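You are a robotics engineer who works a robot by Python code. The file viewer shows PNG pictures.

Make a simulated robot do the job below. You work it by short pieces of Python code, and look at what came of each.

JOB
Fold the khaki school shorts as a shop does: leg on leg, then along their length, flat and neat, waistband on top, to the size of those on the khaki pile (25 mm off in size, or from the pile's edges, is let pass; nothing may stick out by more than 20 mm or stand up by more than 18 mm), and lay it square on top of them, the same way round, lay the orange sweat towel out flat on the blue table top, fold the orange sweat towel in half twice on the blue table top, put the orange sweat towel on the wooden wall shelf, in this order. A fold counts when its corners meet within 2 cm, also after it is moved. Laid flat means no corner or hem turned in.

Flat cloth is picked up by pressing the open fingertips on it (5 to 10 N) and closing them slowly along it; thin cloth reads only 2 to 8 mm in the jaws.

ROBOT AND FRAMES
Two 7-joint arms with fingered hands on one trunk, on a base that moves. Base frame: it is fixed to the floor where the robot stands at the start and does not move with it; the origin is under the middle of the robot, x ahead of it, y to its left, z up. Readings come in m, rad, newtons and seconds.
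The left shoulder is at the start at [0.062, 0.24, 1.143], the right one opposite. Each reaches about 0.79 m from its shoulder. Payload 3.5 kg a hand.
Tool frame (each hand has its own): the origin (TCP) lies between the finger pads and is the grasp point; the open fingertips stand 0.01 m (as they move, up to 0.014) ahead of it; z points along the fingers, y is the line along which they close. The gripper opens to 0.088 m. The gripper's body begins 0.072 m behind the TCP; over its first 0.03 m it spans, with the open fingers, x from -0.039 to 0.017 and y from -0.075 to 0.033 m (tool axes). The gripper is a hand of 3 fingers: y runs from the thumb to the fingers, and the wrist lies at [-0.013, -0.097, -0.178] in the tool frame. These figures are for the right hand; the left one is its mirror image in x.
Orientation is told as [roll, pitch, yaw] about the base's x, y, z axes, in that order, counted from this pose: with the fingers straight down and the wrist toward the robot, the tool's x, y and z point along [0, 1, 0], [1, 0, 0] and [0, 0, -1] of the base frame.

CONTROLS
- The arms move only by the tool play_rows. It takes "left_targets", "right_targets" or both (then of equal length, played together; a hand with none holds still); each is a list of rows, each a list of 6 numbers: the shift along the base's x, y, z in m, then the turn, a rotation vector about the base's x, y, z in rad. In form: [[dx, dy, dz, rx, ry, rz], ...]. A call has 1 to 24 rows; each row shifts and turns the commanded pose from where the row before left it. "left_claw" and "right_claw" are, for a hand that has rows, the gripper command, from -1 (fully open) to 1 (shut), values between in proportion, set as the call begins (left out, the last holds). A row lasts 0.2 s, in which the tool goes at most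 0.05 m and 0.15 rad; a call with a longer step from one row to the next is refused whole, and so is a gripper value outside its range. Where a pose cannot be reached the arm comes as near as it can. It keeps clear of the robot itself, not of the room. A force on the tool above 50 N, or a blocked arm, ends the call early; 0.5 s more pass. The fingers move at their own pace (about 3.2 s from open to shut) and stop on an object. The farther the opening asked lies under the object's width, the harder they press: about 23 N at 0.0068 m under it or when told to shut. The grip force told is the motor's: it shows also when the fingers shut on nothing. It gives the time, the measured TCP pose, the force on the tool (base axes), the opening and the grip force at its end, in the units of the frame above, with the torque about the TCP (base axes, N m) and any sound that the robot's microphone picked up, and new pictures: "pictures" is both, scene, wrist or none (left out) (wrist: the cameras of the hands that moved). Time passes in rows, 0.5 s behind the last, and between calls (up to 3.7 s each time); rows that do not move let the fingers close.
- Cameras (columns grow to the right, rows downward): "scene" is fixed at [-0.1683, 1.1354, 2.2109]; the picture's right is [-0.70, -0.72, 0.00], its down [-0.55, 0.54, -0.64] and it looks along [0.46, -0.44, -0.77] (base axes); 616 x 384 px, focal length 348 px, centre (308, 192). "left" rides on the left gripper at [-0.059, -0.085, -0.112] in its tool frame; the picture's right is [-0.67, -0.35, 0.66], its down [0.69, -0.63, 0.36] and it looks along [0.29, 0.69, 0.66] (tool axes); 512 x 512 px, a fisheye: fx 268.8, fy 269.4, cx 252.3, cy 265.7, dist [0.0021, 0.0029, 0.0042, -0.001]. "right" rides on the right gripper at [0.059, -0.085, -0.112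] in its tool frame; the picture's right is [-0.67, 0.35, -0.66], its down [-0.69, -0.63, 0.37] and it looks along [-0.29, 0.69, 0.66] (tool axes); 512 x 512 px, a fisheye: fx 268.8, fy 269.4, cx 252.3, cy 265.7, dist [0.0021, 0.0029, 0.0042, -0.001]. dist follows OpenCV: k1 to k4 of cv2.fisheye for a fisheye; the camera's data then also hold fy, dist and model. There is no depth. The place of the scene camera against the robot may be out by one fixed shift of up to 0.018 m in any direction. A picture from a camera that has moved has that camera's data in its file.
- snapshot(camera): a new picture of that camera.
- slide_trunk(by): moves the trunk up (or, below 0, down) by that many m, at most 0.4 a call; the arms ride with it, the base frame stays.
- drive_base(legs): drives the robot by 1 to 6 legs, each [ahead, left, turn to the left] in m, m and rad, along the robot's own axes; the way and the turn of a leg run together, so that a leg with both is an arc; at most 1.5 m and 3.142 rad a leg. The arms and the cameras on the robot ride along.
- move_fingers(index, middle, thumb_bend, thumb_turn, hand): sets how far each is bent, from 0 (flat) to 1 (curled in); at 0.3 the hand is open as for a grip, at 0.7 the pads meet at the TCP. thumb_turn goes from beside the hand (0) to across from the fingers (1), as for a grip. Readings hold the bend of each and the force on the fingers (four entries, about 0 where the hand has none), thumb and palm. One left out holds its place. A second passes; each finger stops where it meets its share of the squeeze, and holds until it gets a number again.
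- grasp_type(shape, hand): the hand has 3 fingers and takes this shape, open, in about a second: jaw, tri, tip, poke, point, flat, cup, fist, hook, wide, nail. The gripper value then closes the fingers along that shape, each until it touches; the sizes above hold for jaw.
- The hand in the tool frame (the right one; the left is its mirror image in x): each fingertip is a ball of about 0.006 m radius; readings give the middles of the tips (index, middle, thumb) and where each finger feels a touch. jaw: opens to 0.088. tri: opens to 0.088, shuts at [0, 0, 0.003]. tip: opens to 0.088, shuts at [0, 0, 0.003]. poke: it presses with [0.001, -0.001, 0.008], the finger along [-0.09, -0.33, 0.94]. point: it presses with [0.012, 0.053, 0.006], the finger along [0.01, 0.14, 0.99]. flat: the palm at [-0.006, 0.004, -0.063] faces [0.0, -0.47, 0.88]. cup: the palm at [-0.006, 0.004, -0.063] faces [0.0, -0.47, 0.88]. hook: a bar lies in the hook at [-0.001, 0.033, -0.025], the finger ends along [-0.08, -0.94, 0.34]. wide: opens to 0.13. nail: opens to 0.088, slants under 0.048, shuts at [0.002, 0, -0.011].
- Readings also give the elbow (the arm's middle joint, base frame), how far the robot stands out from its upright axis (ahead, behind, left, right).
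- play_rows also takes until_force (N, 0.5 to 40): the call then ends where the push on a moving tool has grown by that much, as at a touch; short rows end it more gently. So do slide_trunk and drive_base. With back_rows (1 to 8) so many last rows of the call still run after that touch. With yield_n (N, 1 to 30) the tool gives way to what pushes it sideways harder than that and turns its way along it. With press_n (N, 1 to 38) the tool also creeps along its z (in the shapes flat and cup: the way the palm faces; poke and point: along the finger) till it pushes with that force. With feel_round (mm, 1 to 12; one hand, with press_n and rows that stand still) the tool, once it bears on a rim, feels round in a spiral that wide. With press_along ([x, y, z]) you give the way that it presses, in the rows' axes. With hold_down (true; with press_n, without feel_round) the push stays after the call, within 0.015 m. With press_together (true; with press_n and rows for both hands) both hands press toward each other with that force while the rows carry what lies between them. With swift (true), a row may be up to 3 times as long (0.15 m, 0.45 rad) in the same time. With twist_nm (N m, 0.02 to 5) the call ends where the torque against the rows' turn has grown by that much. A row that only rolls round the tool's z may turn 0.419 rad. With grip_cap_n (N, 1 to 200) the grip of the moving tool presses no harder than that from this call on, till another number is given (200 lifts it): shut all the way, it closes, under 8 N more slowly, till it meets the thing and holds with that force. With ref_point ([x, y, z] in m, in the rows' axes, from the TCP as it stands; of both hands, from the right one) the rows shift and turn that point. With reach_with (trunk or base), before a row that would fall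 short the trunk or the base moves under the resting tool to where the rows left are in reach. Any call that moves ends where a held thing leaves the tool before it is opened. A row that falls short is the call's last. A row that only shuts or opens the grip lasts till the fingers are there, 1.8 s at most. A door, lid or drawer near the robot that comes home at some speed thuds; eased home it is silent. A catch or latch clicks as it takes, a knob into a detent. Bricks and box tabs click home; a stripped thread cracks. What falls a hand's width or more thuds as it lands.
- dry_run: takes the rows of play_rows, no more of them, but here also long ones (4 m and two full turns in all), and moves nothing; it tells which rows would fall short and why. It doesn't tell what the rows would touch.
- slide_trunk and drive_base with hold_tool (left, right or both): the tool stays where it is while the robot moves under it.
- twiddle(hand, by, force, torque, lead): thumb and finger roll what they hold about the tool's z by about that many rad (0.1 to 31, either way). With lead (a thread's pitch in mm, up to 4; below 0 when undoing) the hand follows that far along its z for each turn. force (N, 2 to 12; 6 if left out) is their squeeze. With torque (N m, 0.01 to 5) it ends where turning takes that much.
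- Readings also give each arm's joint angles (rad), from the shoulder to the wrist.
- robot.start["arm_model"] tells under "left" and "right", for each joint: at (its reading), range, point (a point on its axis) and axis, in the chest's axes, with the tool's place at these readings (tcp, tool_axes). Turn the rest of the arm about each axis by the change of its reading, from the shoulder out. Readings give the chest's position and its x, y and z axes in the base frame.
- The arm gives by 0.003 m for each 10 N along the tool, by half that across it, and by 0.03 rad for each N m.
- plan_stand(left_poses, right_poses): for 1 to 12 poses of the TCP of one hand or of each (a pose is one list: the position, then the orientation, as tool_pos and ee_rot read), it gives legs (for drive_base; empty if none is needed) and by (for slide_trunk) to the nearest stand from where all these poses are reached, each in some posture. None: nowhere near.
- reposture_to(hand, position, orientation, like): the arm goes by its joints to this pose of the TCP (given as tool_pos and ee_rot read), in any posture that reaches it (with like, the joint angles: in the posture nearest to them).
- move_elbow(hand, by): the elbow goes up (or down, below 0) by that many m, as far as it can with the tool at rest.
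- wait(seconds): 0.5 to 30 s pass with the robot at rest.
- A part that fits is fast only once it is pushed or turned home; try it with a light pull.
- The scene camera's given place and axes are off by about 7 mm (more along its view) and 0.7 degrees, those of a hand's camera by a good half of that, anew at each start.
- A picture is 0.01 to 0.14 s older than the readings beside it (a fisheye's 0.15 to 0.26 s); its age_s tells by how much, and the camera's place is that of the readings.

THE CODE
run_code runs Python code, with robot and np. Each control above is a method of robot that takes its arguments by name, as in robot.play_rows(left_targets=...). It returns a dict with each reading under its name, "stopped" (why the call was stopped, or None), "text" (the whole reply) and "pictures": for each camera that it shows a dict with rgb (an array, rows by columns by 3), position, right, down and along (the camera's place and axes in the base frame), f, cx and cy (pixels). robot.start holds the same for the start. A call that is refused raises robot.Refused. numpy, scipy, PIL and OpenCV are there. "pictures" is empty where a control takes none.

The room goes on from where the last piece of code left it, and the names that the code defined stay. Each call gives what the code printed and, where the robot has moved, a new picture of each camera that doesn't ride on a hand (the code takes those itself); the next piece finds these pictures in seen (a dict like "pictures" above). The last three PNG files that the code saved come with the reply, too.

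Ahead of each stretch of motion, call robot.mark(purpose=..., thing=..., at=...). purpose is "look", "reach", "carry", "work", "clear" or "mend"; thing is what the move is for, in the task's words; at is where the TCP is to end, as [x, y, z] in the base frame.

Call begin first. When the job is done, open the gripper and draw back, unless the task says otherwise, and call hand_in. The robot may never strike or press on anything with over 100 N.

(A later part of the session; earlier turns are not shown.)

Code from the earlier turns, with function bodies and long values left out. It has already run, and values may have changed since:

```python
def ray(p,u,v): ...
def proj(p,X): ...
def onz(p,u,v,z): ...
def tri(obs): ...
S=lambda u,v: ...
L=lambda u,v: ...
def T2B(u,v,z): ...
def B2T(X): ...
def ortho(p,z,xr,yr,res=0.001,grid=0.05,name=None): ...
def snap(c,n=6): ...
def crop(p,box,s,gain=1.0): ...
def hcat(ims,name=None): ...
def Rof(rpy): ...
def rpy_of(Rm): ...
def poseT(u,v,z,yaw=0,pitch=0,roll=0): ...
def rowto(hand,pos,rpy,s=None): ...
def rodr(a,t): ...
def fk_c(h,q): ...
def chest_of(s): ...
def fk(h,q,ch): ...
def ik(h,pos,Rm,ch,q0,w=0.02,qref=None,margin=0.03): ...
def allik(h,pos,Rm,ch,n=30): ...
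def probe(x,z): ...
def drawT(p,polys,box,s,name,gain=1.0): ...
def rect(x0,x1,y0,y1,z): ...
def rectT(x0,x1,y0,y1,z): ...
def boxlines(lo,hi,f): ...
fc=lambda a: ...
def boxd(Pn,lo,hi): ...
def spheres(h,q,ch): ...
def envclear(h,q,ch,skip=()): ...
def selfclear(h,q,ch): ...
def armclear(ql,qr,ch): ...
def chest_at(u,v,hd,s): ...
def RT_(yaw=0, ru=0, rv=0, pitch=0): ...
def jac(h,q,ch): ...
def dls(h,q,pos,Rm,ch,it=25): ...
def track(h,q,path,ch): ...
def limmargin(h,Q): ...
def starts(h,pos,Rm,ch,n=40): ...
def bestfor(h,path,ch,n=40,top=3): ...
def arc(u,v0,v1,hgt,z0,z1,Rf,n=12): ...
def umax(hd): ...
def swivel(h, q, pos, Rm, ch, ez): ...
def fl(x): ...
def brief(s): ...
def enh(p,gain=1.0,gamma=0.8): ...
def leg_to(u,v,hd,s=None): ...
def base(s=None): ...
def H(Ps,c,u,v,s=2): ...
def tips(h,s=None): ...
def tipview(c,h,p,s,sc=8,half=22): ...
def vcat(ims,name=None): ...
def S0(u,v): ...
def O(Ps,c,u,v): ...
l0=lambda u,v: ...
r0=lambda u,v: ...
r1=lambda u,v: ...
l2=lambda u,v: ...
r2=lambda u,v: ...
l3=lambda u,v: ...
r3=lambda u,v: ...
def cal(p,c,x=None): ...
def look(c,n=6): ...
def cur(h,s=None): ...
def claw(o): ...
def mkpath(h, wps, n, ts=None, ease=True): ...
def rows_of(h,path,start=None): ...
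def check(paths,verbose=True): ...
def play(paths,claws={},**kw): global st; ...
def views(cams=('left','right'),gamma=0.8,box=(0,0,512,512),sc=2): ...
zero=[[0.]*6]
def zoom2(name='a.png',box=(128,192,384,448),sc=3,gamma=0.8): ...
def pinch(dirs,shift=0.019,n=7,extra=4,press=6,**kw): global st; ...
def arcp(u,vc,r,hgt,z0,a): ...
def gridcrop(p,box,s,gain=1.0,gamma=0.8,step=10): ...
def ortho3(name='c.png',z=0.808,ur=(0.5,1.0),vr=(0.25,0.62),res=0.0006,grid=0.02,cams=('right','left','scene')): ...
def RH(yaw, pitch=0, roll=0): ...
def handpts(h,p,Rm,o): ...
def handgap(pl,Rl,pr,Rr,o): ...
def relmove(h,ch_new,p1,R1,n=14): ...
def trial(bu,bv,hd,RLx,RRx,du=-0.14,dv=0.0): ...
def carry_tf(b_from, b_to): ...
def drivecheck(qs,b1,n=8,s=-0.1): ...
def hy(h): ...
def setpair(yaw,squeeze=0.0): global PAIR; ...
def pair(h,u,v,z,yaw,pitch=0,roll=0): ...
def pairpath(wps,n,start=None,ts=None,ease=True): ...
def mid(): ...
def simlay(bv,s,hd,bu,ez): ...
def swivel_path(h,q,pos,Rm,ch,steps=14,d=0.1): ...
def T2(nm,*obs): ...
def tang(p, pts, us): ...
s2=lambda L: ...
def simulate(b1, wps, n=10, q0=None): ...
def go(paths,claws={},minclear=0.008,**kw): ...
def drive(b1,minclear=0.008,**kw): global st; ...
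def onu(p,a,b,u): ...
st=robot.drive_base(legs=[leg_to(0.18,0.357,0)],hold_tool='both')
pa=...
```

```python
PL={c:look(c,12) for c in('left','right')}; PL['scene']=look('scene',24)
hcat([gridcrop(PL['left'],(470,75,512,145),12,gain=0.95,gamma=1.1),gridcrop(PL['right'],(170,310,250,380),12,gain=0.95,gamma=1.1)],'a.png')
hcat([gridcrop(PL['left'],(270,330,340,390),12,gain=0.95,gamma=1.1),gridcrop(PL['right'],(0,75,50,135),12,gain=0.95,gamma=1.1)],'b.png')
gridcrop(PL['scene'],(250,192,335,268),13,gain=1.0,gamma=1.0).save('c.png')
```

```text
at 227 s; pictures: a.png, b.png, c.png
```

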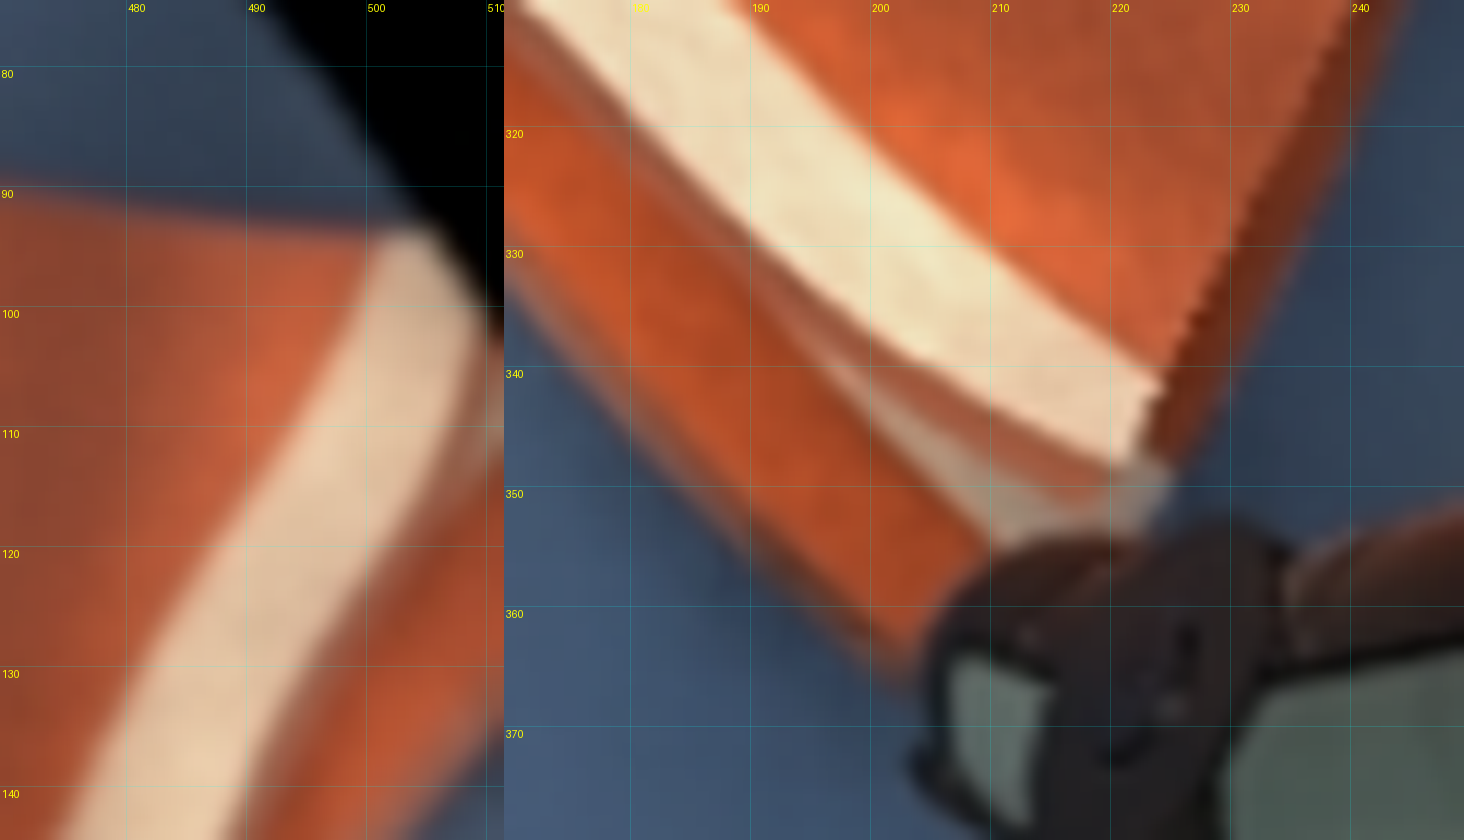

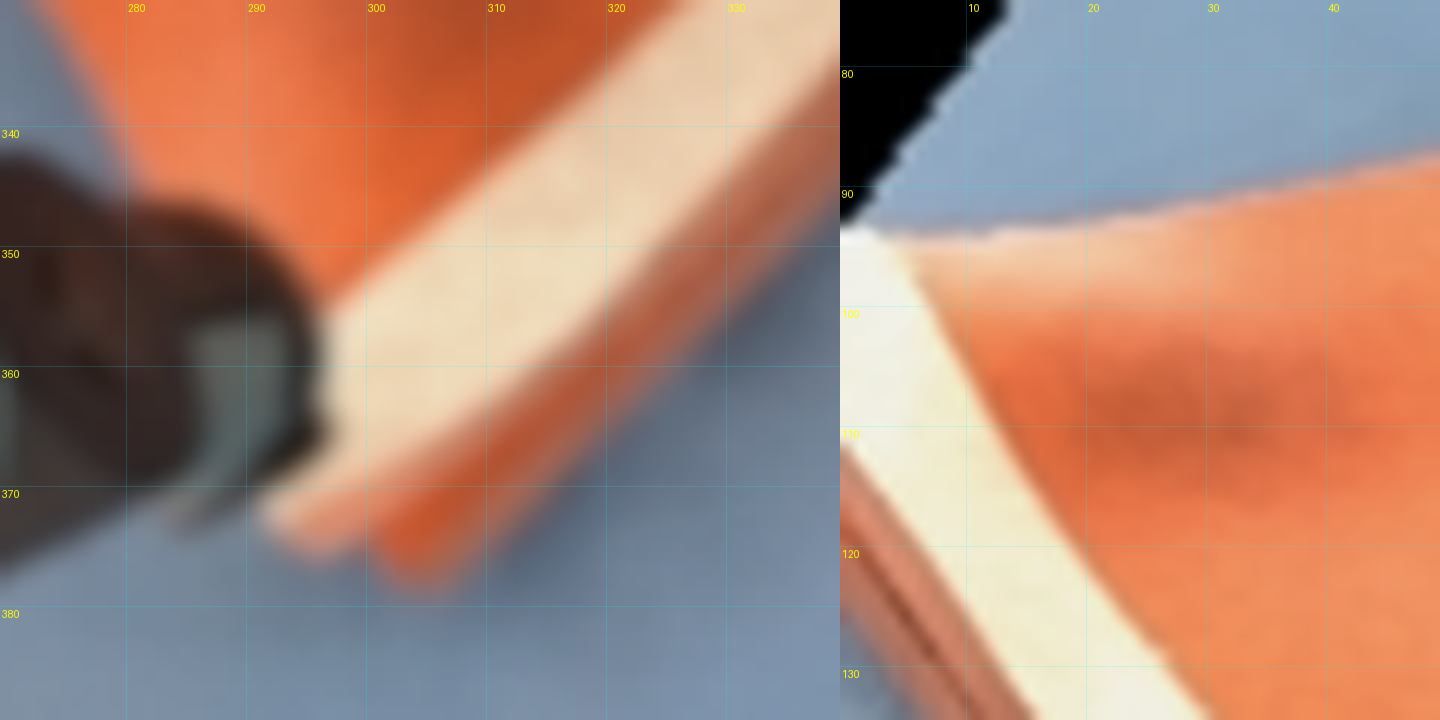

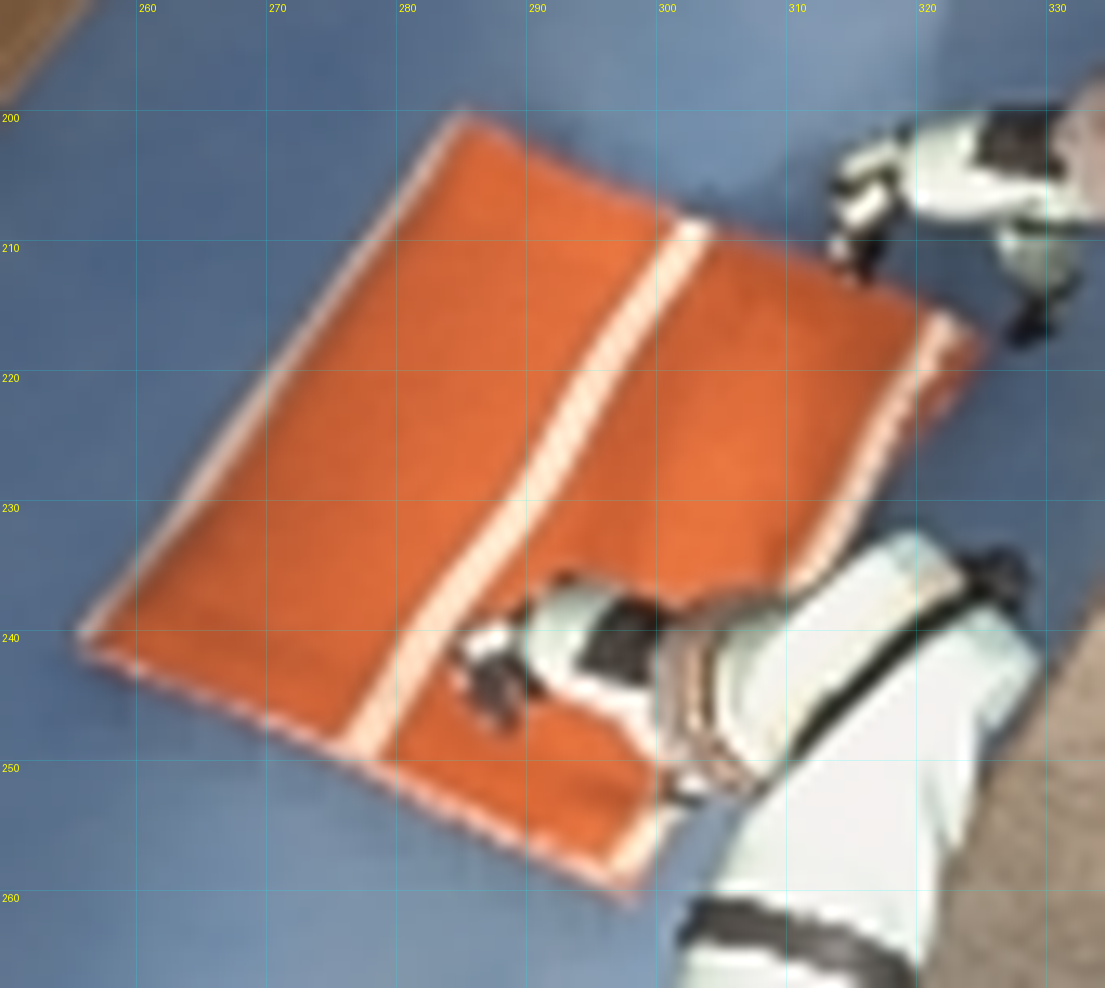

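```python
T2('R top, stripe inner',(PL['left'],501,93.5),(PL['right'],224.5,341.5))
T2('R top corner',(PL['scene'],323,216.3),(PL['right'],221.5,348.5))
for z in (0.81,0.815,0.82): print(z,np.round(B2T(onz(PL['right'],221.5,348.5,z)),4),np.round(B2T(onz(PL['right'],224.5,341.5,z)),4))
print('R low',np.round(B2T(onz(PL['right'],203.5,367.5,0.8)),4))
T2('L top, stripe inner',(PL['right'],4,94),(PL['scene'],296.5,258))
for z in (0.81,0.815): print(z,np.round(B2T(onz(PL['left'],291,372,z)),4))
print('L low',np.round(B2T(onz(PL['left'],305,379,0.8)),4))
T2('fold R',H(PL,'left',699,162),H(PL,'right',568,441))
T2('stripe R',H(PL,'left',822,173),(PL['scene'],303.2,208.8))
T2('stripe L',H(PL,'right',182,167),H(PL,'left',497,562))
T2('fold L',H(PL,'right',290,153),(PL['scene'],255.5,241))
```

```text
R top, stripe inner [0.598 0.226 0.815] [0.0003 0.0003]
R top corner [0.587 0.229 0.822] [0.0005 0.0005]
0.81 [0.5951 0.2237 0.81  ] [0.6016 0.2241 0.81  ]
0.815 [0.5914 0.2262 0.815 ] [0.5976 0.2266 0.815 ]
0.82 [0.5876 0.2286 0.82  ] [0.5936 0.229  0.82  ]
R low [0.5795 0.2243 0.8   ]
L top, stripe inner [0.59  0.484 0.814] [0.0005 0.0005]
0.81 [0.5858 0.4913 0.81  ]
0.815 [0.5827 0.4887 0.815 ]
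L low [0.5801 0.4894 0.8   ]
fold R [0.795 0.232 0.819] [0.0007 0.0007]
stripe R [0.697 0.23  0.812] [0.0007 0.0007]
stripe L [0.69  0.488 0.81 ] [0.0006 0.0006]
fold L [0.798 0.501 0.811] [0.0039 0.0039]
at 227 s; pictures: none, as the robot has not moved
```

```python
def foldw(u,yaw,tilt,v0=0.478,v1=0.272):
    return [(T2B(u,v0,0.86),RT_(yaw,0,tilt)),(T2B(u,v0,0.815),RT_(yaw,0,tilt)),(T2B(u,0.41,0.875),RT_(yaw,0,tilt)),(T2B(u,0.34,0.885),RT_(yaw,0,tilt)),(T2B(u,v1,0.84),RT_(yaw,0,tilt)),(T2B(u,v1-0.03,0.86),RT_(yaw,0,tilt))]
for b1 in [base(),(0.10,0.37,0),(0.10,0.50,-12),(0.10,0.25,12)]:
    print('base',np.round(b1,2))
    print(' A: left far')
    simulate(b1,{'left':foldw(0.777,-85,-20),'right':foldw(0.602,85,-8)},n=6)
    print(' B: right far')
    simulate(b1,{'left':foldw(0.602,-85,-8),'right':foldw(0.777,85,-20)},n=6)
```

```text
base [0.04 0.35 0.13]
 A: left far
left start [0.599 0.468 0.859] ikerr 0.0250 (0.022, 'wrist-shelf') (0.095, 'upper-trunk') lim 0.05 qend [ 1.92  0.15 -1.49  0.35  2.46 -0.96 -0.93] elbow [0.448 0.484 1.042]
right start [0.583 0.243 0.858] ikerr 0.0004 (0.063, 'hand-table') (0.141, 'upper-trunk') lim 0.43 qend [ 1.23  0.92 -0.63  1.74  1.99 -1.53 -0.16] elbow [ 0.394 -0.055  0.949]
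arms (0.013, 'Lcam-Rfing')
 B: right far
left start [0.599 0.468 0.859] ikerr 0.0004 (0.063, 'hand-table') (0.146, 'upper-trunk') lim 0.40 qend [ 1.57  0.41 -0.92  1.4   1.71 -1.37  0.06] elbow [0.457 0.591 0.973]
right start [0.583 0.243 0.858] ikerr 0.0342 (0.022, 'wrist-shelf') (0.093, 'upper-trunk') lim 0.04 qend [ 1.8   0.75 -1.49  0.86  2.55 -1.02 -1.07] elbow [0.455 0.038 1.057]
arms (0.012, 'Lfing-Rcam')
base [0.1  0.37 0.  ]
 A: left far
left start [0.661 0.486 0.859] ikerr 0.0004 (0.022, 'wrist-shelf') (0.121, 'upper-trunk') lim 0.50 qend [ 1.7   0.21 -0.9   0.82  1.64 -1.16 -0.45] elbow [0.517 0.541 0.998]
right start [0.645 0.261 0.858] ikerr 0.0004 (0.056, 'fore-table') (0.153, 'upper-trunk') lim 0.36 qend [ 1.1   1.05 -0.57  2.02  1.99 -1.48 -0.06] elbow [ 0.42  -0.077  0.949]
arms (0.013, 'Lcam-Rfing')
 B: right far
left start [0.661 0.486 0.859] ikerr 0.0004 (0.063, 'hand-table') (0.147, 'upper-trunk') lim 0.32 qend [ 1.55  0.41 -0.97  1.63  1.61 -1.39  0.31] elbow [0.518 0.611 0.967]
right start [0.645 0.261 0.858] ikerr 0.0004 (0.022, 'wrist-shelf') (0.131, 'upper-trunk') lim 0.52 qend [ 1.35  0.81 -0.68  1.33  1.9  -1.37 -0.59] elbow [ 0.482 -0.002  0.962]
arms (0.012, 'Lfing-Rcam')
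base [  0.1   0.5 -12. ]
 A: left far
left start [0.673 0.496 0.859] ikerr 0.0004 (0.022, 'wrist-shelf') (0.111, 'upper-trunk') lim 0.49 qend [ 1.76  0.14 -0.87  0.6   1.52 -1.09 -0.37] elbow [0.535 0.559 1.01 ]
right start [0.611 0.28  0.858] ikerr 0.0004 (0.061, 'fore-table') (0.155, 'wrist-trunk') lim 0.35 qend [ 1.17  1.   -0.59  1.73  2.21 -1.63 -0.41] elbow [0.342 0.01  0.954]
arms (0.022, 'Lcam-Rfing')
 B: right far
left start [0.673 0.496 0.859] ikerr 0.0004 (0.063, 'hand-table') (0.135, 'upper-trunk') lim 0.30 qend [ 1.59  0.3  -0.95  1.44  1.48 -1.41  0.44] elbow [0.551 0.617 0.969]
right start [0.611 0.28  0.858] ikerr 0.0004 (0.022, 'wrist-shelf') (0.125, 'upper-trunk') lim 0.51 qend [ 1.5   0.62 -0.64  0.87  2.06 -1.55 -0.96] elbow [0.438 0.114 0.981]
arms (0.002, 'Lfing-Rcam')
base [ 0.1   0.25 12.  ]
 A: left far
left start [0.625 0.48  0.859] ikerr 0.0004 (0.022, 'wrist-shelf') (0.113, 'upper-trunk') lim 0.54 qend [ 1.73  0.15 -0.86  0.7   1.81 -1.22 -0.72] elbow [0.472 0.483 1.003]
right start [0.656 0.257 0.858] ikerr 0.0004 (0.063, 'fore-table') (0.147, 'upper-trunk') lim 0.36 qend [ 1.11  1.06 -0.61  2.15  1.78 -1.45  0.29] elbow [ 0.507 -0.12   0.951]
arms (0.003, 'Lcam-Rfing')
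 B: right far
left start [0.625 0.48  0.859] ikerr 0.0004 (0.063, 'hand-table') (0.152, 'upper-trunk') lim 0.37 qend [ 1.54  0.46 -0.96  1.65  1.78 -1.39  0.06] elbow [0.455 0.588 0.967]
right start [0.656 0.257 0.858] ikerr 0.0004 (0.022, 'wrist-shelf') (0.13, 'upper-trunk') lim 0.54 qend [ 1.29  0.92 -0.7   1.53  1.73 -1.28 -0.29] elbow [ 0.539 -0.068  0.963]
arms (0.022, 'Lfing-Rcam')
at 227 s; pictures: none, as the robot has not moved
```

```python
robot.mark(purpose='work',thing='orange sweat towel',at=fl(T2B(0.624,0.238,0.817)))
if drive((0.10,0.36,0)):
    pa={'left':mkpath('left',[(T2B(0.745,0.495,0.868),RT_(-55,0,-16))],9),
        'right':mkpath('right',[(T2B(0.626,0.240,0.842),RH(6,-2,0)),(T2B(0.624,0.238,0.8175),RH(6,1,0))],9)}
    if go(pa,{'left':0.042}):
        st=robot.play_rows(right_targets=zero*4,press_n=6); brief(st)
        print(np.round([B2T(t) for t in tips('right')],3).tolist())
        views()
```

```text
drive clear (0.084, 'fore-table')
t 228.3 stopped None
left T [0.6621 0.4761 0.8578] rot [0.002, -0.131, 0.229] F [-2.3, -0.8, 1.3] open 0.0499 grip 0.0 ff [0.1, 0.0, 0.0, 0.1, 0.0, 0.0] q [1.267, 0.908, -0.827, 2.128, 1.271, -1.93, 1.822] (0.097, 'fore-table')
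right T [0.6466 0.2521 0.8572] rot [-0.003, -0.14, 0.372] F [1.1, 0.8, -0.7] open 0.0487 grip 0.1 ff [0.0, 0.0, 0.1, 0.1, 0.0, 0.1] q [1.227, 0.881, -0.798, 2.185, 1.278, -2.019, 1.878] (0.084, 'fore-table')
(np.float64(0.1055), np.float64(0.3602), np.float64(-0.1))
left ikerr 0.0001 (0.092, 'wrist-shelf') (0.188, 'wrist-trunk') lim 0.41 maxstep 0.012 0.131 qend [ 1.25  0.97 -0.72  1.7   1.51 -1.16  0.19] elbow [0.454 0.779 0.964]
right ikerr 0.0002 (0.066, 'hand-table') (0.164, 'wrist-trunk') lim 0.31 maxstep 0.007 0.027 qend [ 1.15  0.91 -0.8   2.16  1.36 -1.96  1.79] elbow [ 0.444 -0.049  0.929]
arms (0.075, 'Lcam-Rcam')
dry: ['every row is in reach']
t 230.6 stopped None
left T [0.746  0.4951 0.8681] rot [0.232, -0.164, -0.677] F [-1.4, 0.7, 1.3] open 0.0415 grip 0.1 ff [0.1, 0.1, 0.1, 0.1, 0.1, 0.0] q [1.251, 0.969, -0.712, 1.709, 1.511, -1.171, 0.192] (0.092, 'wrist-shelf')
right T [0.6244 0.238  0.8178] rot [-0.003, 0.012, 0.407] F [0.2, 0.0, 2.0] open 0.0487 grip 0.1 ff [0.0, 0.1, 0.1, 0.1, 0.0, 0.0] q [1.159, 0.92, -0.803, 2.176, 1.358, -1.96, 1.803] (0.069, 'hand-table')
  >> left joints allow a turn about the tool's z of: [4.189, -1.92]
  >> right joints allow a turn about the tool's z of: [0.698, -2.618]
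t 231.7 stopped None
left T [0.7457 0.4951 0.8681] rot [0.232, -0.164, -0.675] F [-1.4, 0.8, 1.4] open 0.0415 grip 0.0 ff [0.0, 0.0, 0.1, 0.1, 0.0, 0.1] q [1.251, 0.969, -0.712, 1.709, 1.51, -1.171, 0.194] (0.092, 'wrist-shelf')
right T [0.6245 0.2381 0.8164] rot [-0.003, 0.01, 0.407] F [0.2, -0.4, 5.0] open 0.0519 grip 0.0 ff [0.0, 0.0, 0.0, 0.0, 0.1, 0.1] q [1.154, 0.918, -0.803, 2.176, 1.349, -1.955, 1.799] (0.068, 'hand-table')
  >> left_mean force: [-1.43, 0.72, 1.27]
  >> right_mean force: [0.28, 0.24, 3.98]
  >> right joints allow a turn about the tool's z of: [0.698, -2.618]
[[0.655, 0.247, 0.813], [0.656, 0.232, 0.813], [0.593, 0.234, 0.813]]
at 232 s; pictures: scene, a.png, b.png
```

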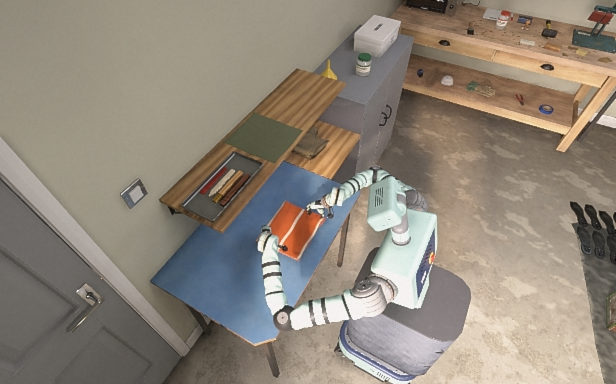

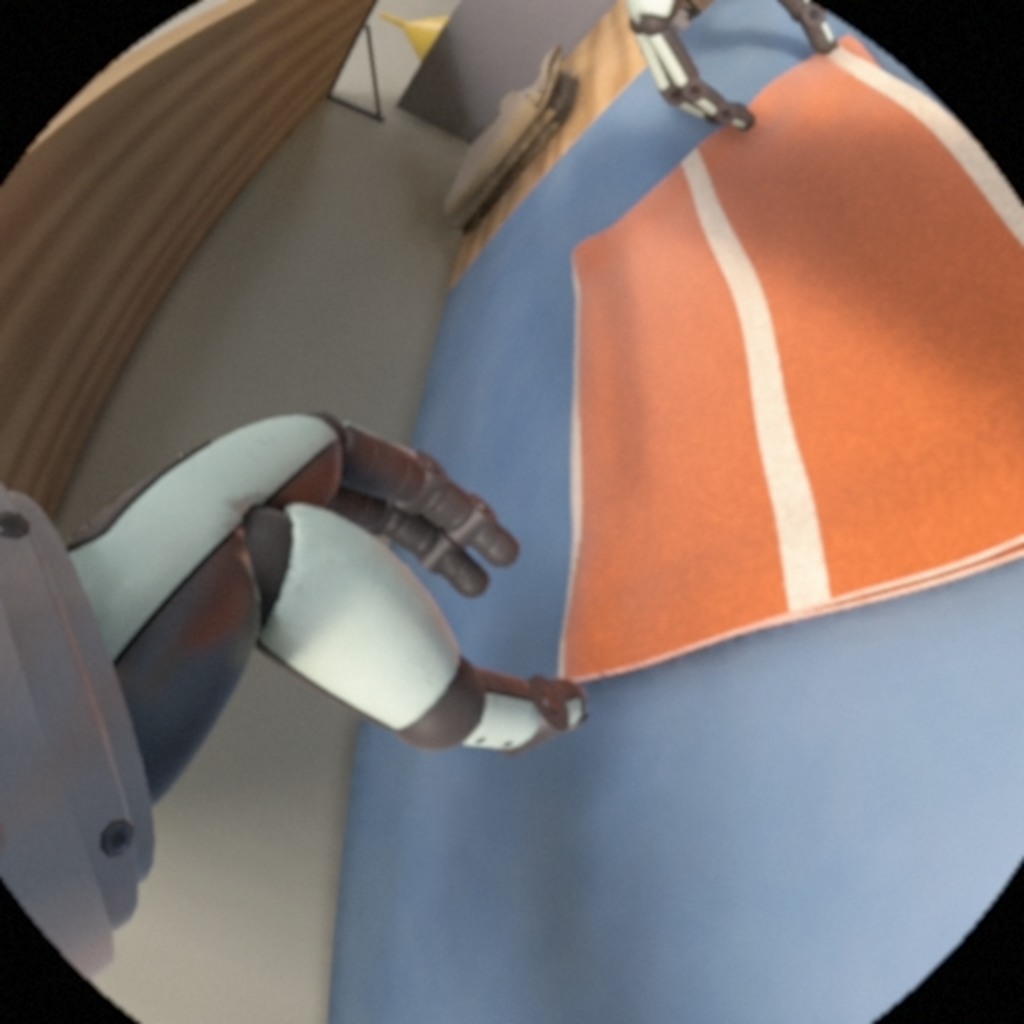

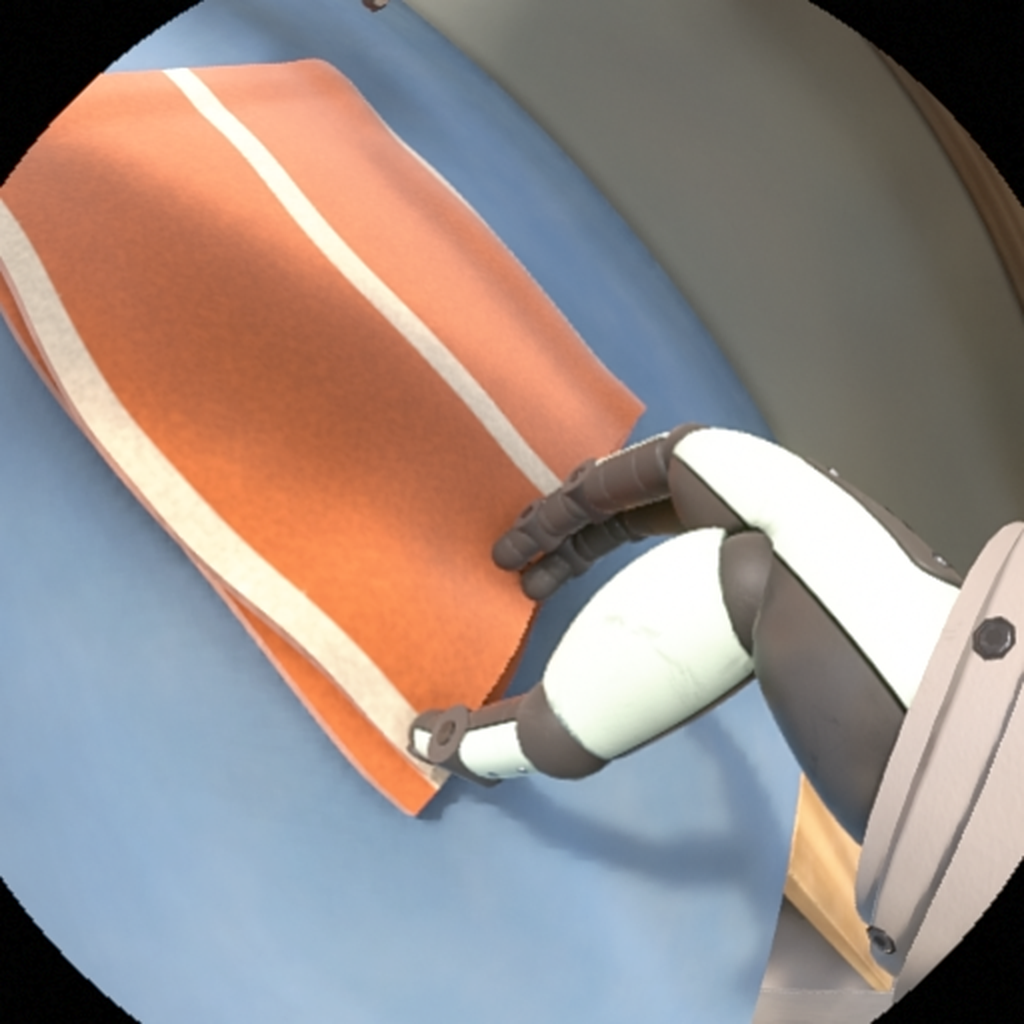

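```python
robot.mark(purpose='reach',thing='orange sweat towel',at=fl(T2B(0.603,0.478,0.813)))
RFl=RT_(-86,0,-18); RFr=RT_(86,0,-8)
pa={'left':mkpath('left',[(T2B(0.777,0.487,0.848),RFl)],14),
    'right':mkpath('right',[(T2B(0.622,0.25,0.85),RT_(12,0,-2)),(T2B(0.605,0.40,0.865),RT_(62,0,-7)),(T2B(0.603,0.476,0.848),RFr)],14,ts=[0.2,0.7,1])}
go(pa,{'left':0.042,'right':0.042}); views()
ortho3('c.png',z=0.807,ur=(0.54,0.84),vr=(0.19,0.55),res=0.0006,grid=0.02)
```

```text
left ikerr 0.0004 (0.043, 'wrist-shelf') (0.191, 'upper-trunk') lim 0.83 maxstep 0.004 0.051 qend [ 1.36  0.8  -0.71  1.29  1.93 -1.37 -0.62] elbow [0.486 0.729 0.963]
right ikerr 0.0003 (0.065, 'fore-table') (0.148, 'upper-trunk') lim 0.31 maxstep 0.034 0.164 qend [ 1.42  0.36 -0.84  1.65  1.58 -1.54  0.27] elbow [0.505 0.12  0.927]
arms (0.063, 'Lcam-Rfing')
dry: ['every row is in reach']
Traceback (most recent call last):
  File "code134", line 6, in <module>
    go(pa,{'left':0.042,'right':0.042}); views()
    ~~^^^^^^^^^^^^^^^^^^^^^^^^^^^^^^^^^
  File "code107", line 5, in go
    play(paths,claws,**kw); return st['stopped'] is None
    ~~~~^^^^^^^^^^^^^^^^^^
  File "code23", line 43, in play
    st=robot.play_rows(**a); brief(st); return st
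Refused: row 6 steps farther than a row can; nothing moved
at 232 s; pictures: scene
```

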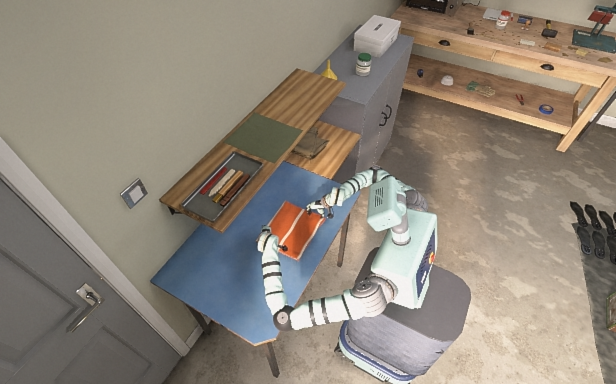

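```python
pa={'left':mkpath('left',[(T2B(0.777,0.487,0.848),RFl)],16),
    'right':mkpath('right',[(T2B(0.622,0.25,0.85),RT_(12,0,-2)),(T2B(0.605,0.40,0.865),RT_(62,0,-7)),(T2B(0.603,0.476,0.848),RFr)],16,ts=[0.18,0.7,1])}
go(pa); views()
ortho3('c.png',z=0.807,ur=(0.54,0.84),vr=(0.19,0.55),res=0.0006,grid=0.02)
```

```text
left ikerr 0.0004 (0.043, 'wrist-shelf') (0.191, 'upper-trunk') lim 0.82 maxstep 0.003 0.044 qend [ 1.36  0.8  -0.71  1.29  1.93 -1.37 -0.62] elbow [0.486 0.729 0.963]
right ikerr 0.0004 (0.065, 'fore-table') (0.148, 'upper-trunk') lim 0.31 maxstep 0.029 0.138 qend [ 1.42  0.36 -0.84  1.65  1.58 -1.54  0.27] elbow [0.504 0.12  0.927]
arms (0.063, 'Lcam-Rfing')
dry: ['every row is in reach']
t 236.1 stopped None
left T [0.7772 0.4876 0.8472] rot [0.311, -0.021, -1.204] F [-0.4, 2.2, 0.2] open 0.0415 grip 0.2 ff [0.1, 0.0, 0.1, 0.0, 0.0, 0.0] q [1.361, 0.796, -0.707, 1.295, 1.93, -1.384, -0.604] (0.041, 'wrist-shelf')
right T [0.6037 0.4758 0.8465] rot [-0.134, -0.004, 1.806] F [-0.1, -0.3, 0.5] open 0.049 grip 0.0 ff [0.1, 0.0, 0.0, 0.0, 0.0, 0.0] q [1.426, 0.375, -0.845, 1.662, 1.588, -1.536, 0.278] (0.068, 'fore-table')
  >> left joints allow a turn about the tool's z of: [1.047, -1.396]
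  >> right joints allow a turn about the tool's z of: [1.745, -1.745]
at 236 s; pictures: scene, a.png, b.png, c.png
```

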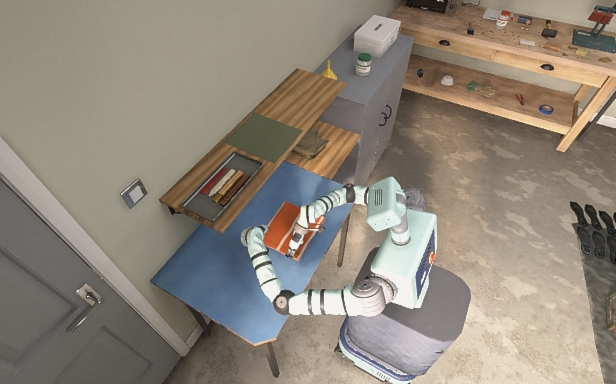

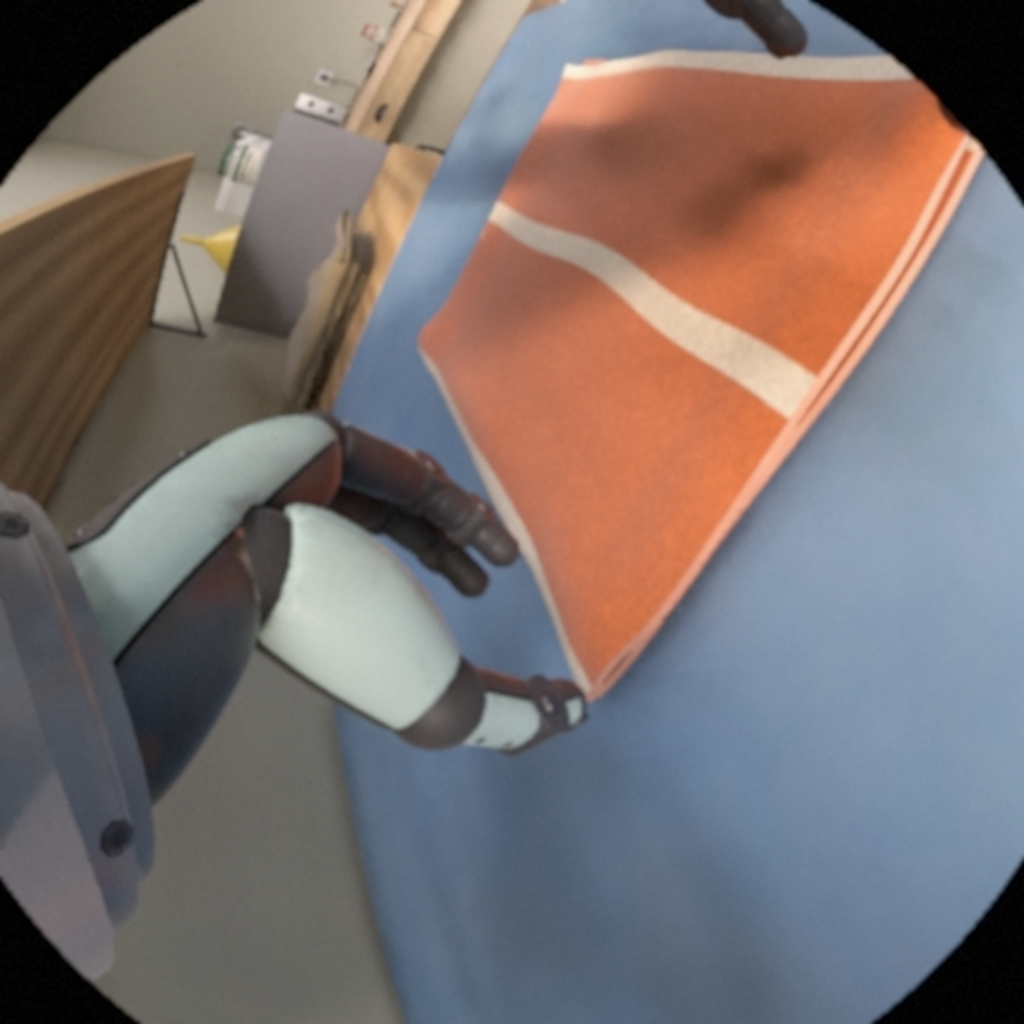

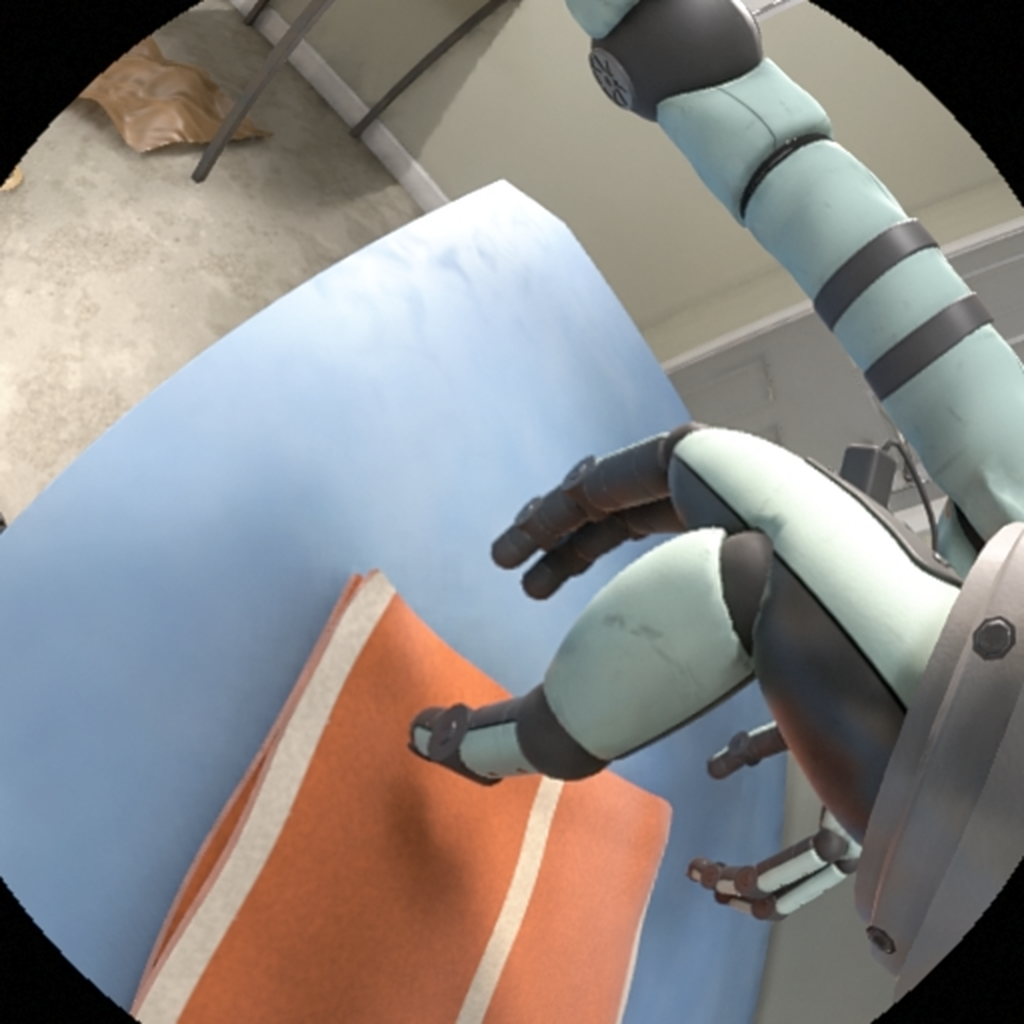

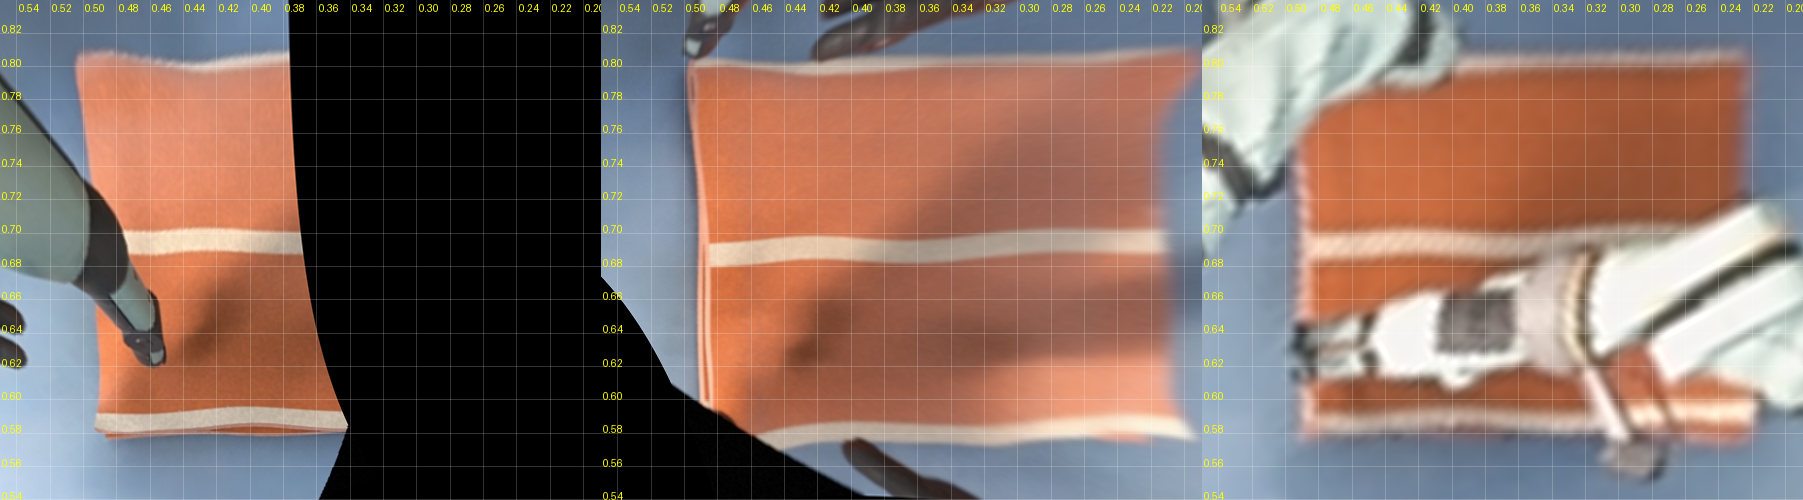

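```python
RFl=RT_(-87,0,-16,-6); RFr=RT_(87,0,-6,5)
pa={'left':mkpath('left',[(T2B(0.777,0.484,0.8155),RFl)],5),'right':mkpath('right',[(T2B(0.603,0.474,0.8155),RFr)],5)}
if go(pa,{'right':0.042}):
    st=robot.play_rows(left_targets=zero*4,right_targets=zero*4,press_n=6,press_along=[0,0,-1]); brief(st)
    for h in ('left','right'): print(h,np.round([B2T(t) for t in tips(h)],3).tolist())
    views(box=(128,192,384,448),sc=3)
```

```text
left ikerr 0.0004 (0.047, 'wrist-shelf') (0.187, 'upper-trunk') lim 0.86 maxstep 0.008 0.028 qend [ 1.28  0.74 -0.65  1.2   2.   -1.35 -0.78] elbow [0.481 0.723 0.938]
right ikerr 0.0002 (0.061, 'fore-table') (0.145, 'upper-trunk') lim 0.74 maxstep 0.008 0.023 qend [ 1.42  0.34 -0.9   1.58  1.6  -1.56  0.26] elbow [0.505 0.13  0.925]
arms (0.064, 'Lcam-Rfing')
dry: ['every row is in reach']
t 237.5 stopped None
left T [0.777  0.484  0.8159] rot [0.279, -0.115, -1.244] F [-0.1, 0.8, 2.9] open 0.0415 grip 0.0 ff [0.0, 0.0, 0.0, 0.1, 0.1, 0.1] q [1.288, 0.747, -0.654, 1.215, 1.997, -1.353, -0.759] (0.064, 'hand-table')
right T [0.6026 0.4741 0.8154] rot [-0.106, 0.079, 1.808] F [1.3, 0.3, 1.1] open 0.0412 grip 0.1 ff [0.0, 0.0, 0.1, 0.0, 0.0, 0.0] q [1.415, 0.34, -0.887, 1.595, 1.593, -1.576, 0.272] (0.059, 'fore-table')
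  >> left joints allow a turn about the tool's z of: [0.873, -1.571]
  >> right joints allow a turn about the tool's z of: [1.92, -1.396]
t 238.7 stopped None
left T [0.7766 0.484  0.8135] rot [0.281, -0.115, -1.243] F [-1.4, -0.1, 4.2] open 0.0415 grip 0.1 ff [0.1, 0.1, 0.1, 0.1, 1.4, 0.0] q [1.283, 0.744, -0.654, 1.211, 1.993, -1.347, -0.766] (0.062, 'hand-table')
right T [0.6024 0.4746 0.8129] rot [-0.106, 0.08, 1.808] F [-0.1, 1.0, 5.2] open 0.0415 grip 0.1 ff [0.6, 0.1, 0.1, 0.0, 0.0, 0.0] q [1.412, 0.335, -0.888, 1.588, 1.587, -1.573, 0.267] (0.058, 'fore-table')
  >> left_mean force: [-1.45, 0.4, 2.73]
  >> left_touch: [-, -, [-0.003, -0.0306, 0.0099]]
  >> right_mean force: [-0.43, 0.15, 3.28]
  >> right_touch: [[0.0076, 0.0295, 0.0099], -, -]
  >> left joints allow a turn about the tool's z of: [0.873, -1.571]
  >> right joints allow a turn about the tool's z of: [1.745, -1.396]
left [[0.773, 0.456, 0.813], [0.787, 0.457, 0.816], [0.776, 0.51, 0.808]]
right [[0.599, 0.501, 0.807], [0.613, 0.5, 0.81], [0.602, 0.447, 0.812]]
at 239 s; pictures: scene, a.png, b.png
```

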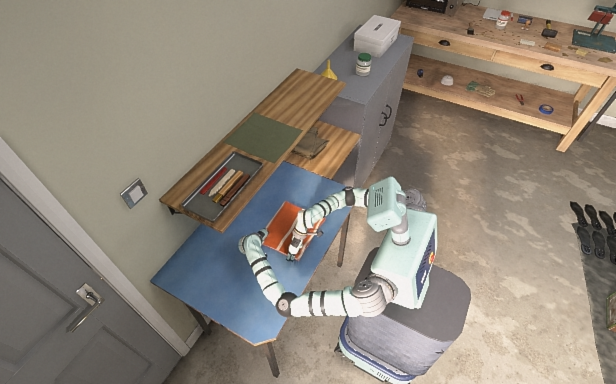

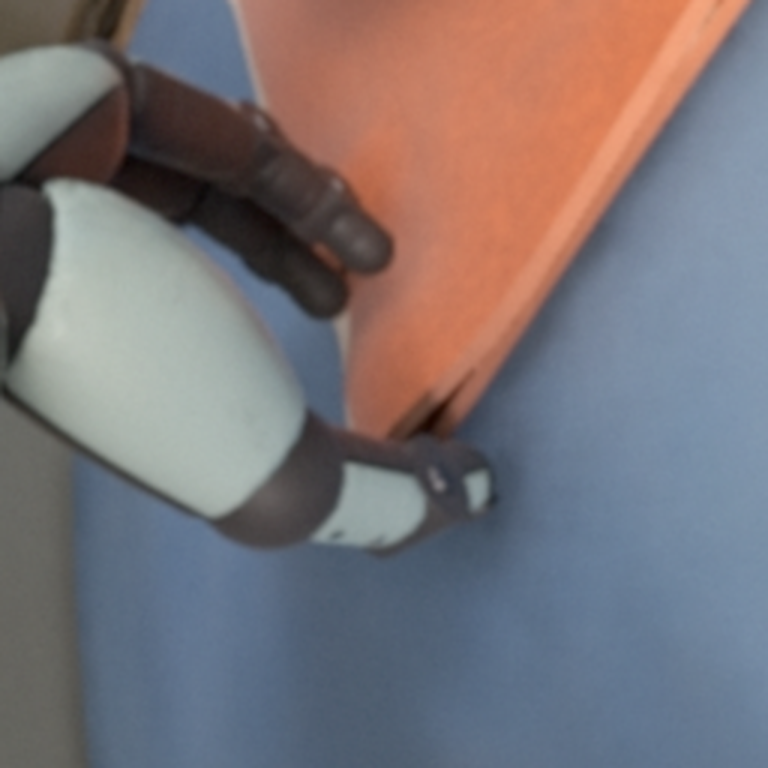

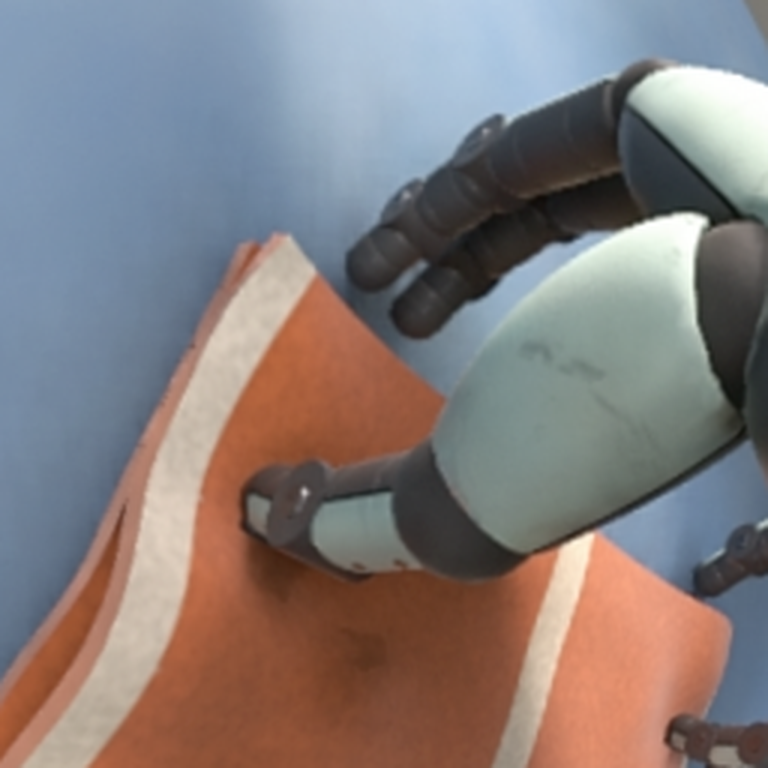

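```python
pinch({'left':hy('left'),'right':-hy('right')},shift=0.018,n=7,extra=4,press=7,press_along=[0,0,-1],grip_cap_n=11)
for h in ('left','right'): print(h,np.round([B2T(t) for t in tips(h)],3).tolist())
views()
```

```text
t 241.3 stopped None
left T [0.7759 0.4651 0.8145] rot [0.281, -0.117, -1.243] F [-1.0, -0.4, 6.6] open 0.0017 grip 10.7 ff [0.0, 0.0, 0.1, 0.1, 0.0, 0.1] q [1.3, 0.714, -0.668, 1.211, 1.963, -1.328, -0.738] (0.063, 'hand-table')
right T [0.6013 0.4562 0.8142] rot [-0.108, 0.084, 1.812] F [-0.5, 3.0, 6.7] open 0.0 grip 10.7 ff [0.0, 0.0, 0.1, 0.0, 0.0, 0.0] q [1.395, 0.387, -0.881, 1.642, 1.611, -1.583, 0.267] (0.058, 'fore-table')
  >> left_mean force: [-0.94, -0.46, 7.57]
  >> right_mean force: [-0.48, 3.1, 7.78]
  >> left joints allow a turn about the tool's z of: [0.873, -1.571]
  >> right joints allow a turn about the tool's z of: [1.745, -1.745]
left [[0.772, 0.459, 0.811], [0.786, 0.462, 0.814], [0.775, 0.475, 0.81]]
right [[0.594, 0.459, 0.81], [0.611, 0.459, 0.81], [0.601, 0.444, 0.811]]
at 241 s; pictures: scene, a.png, b.png
```

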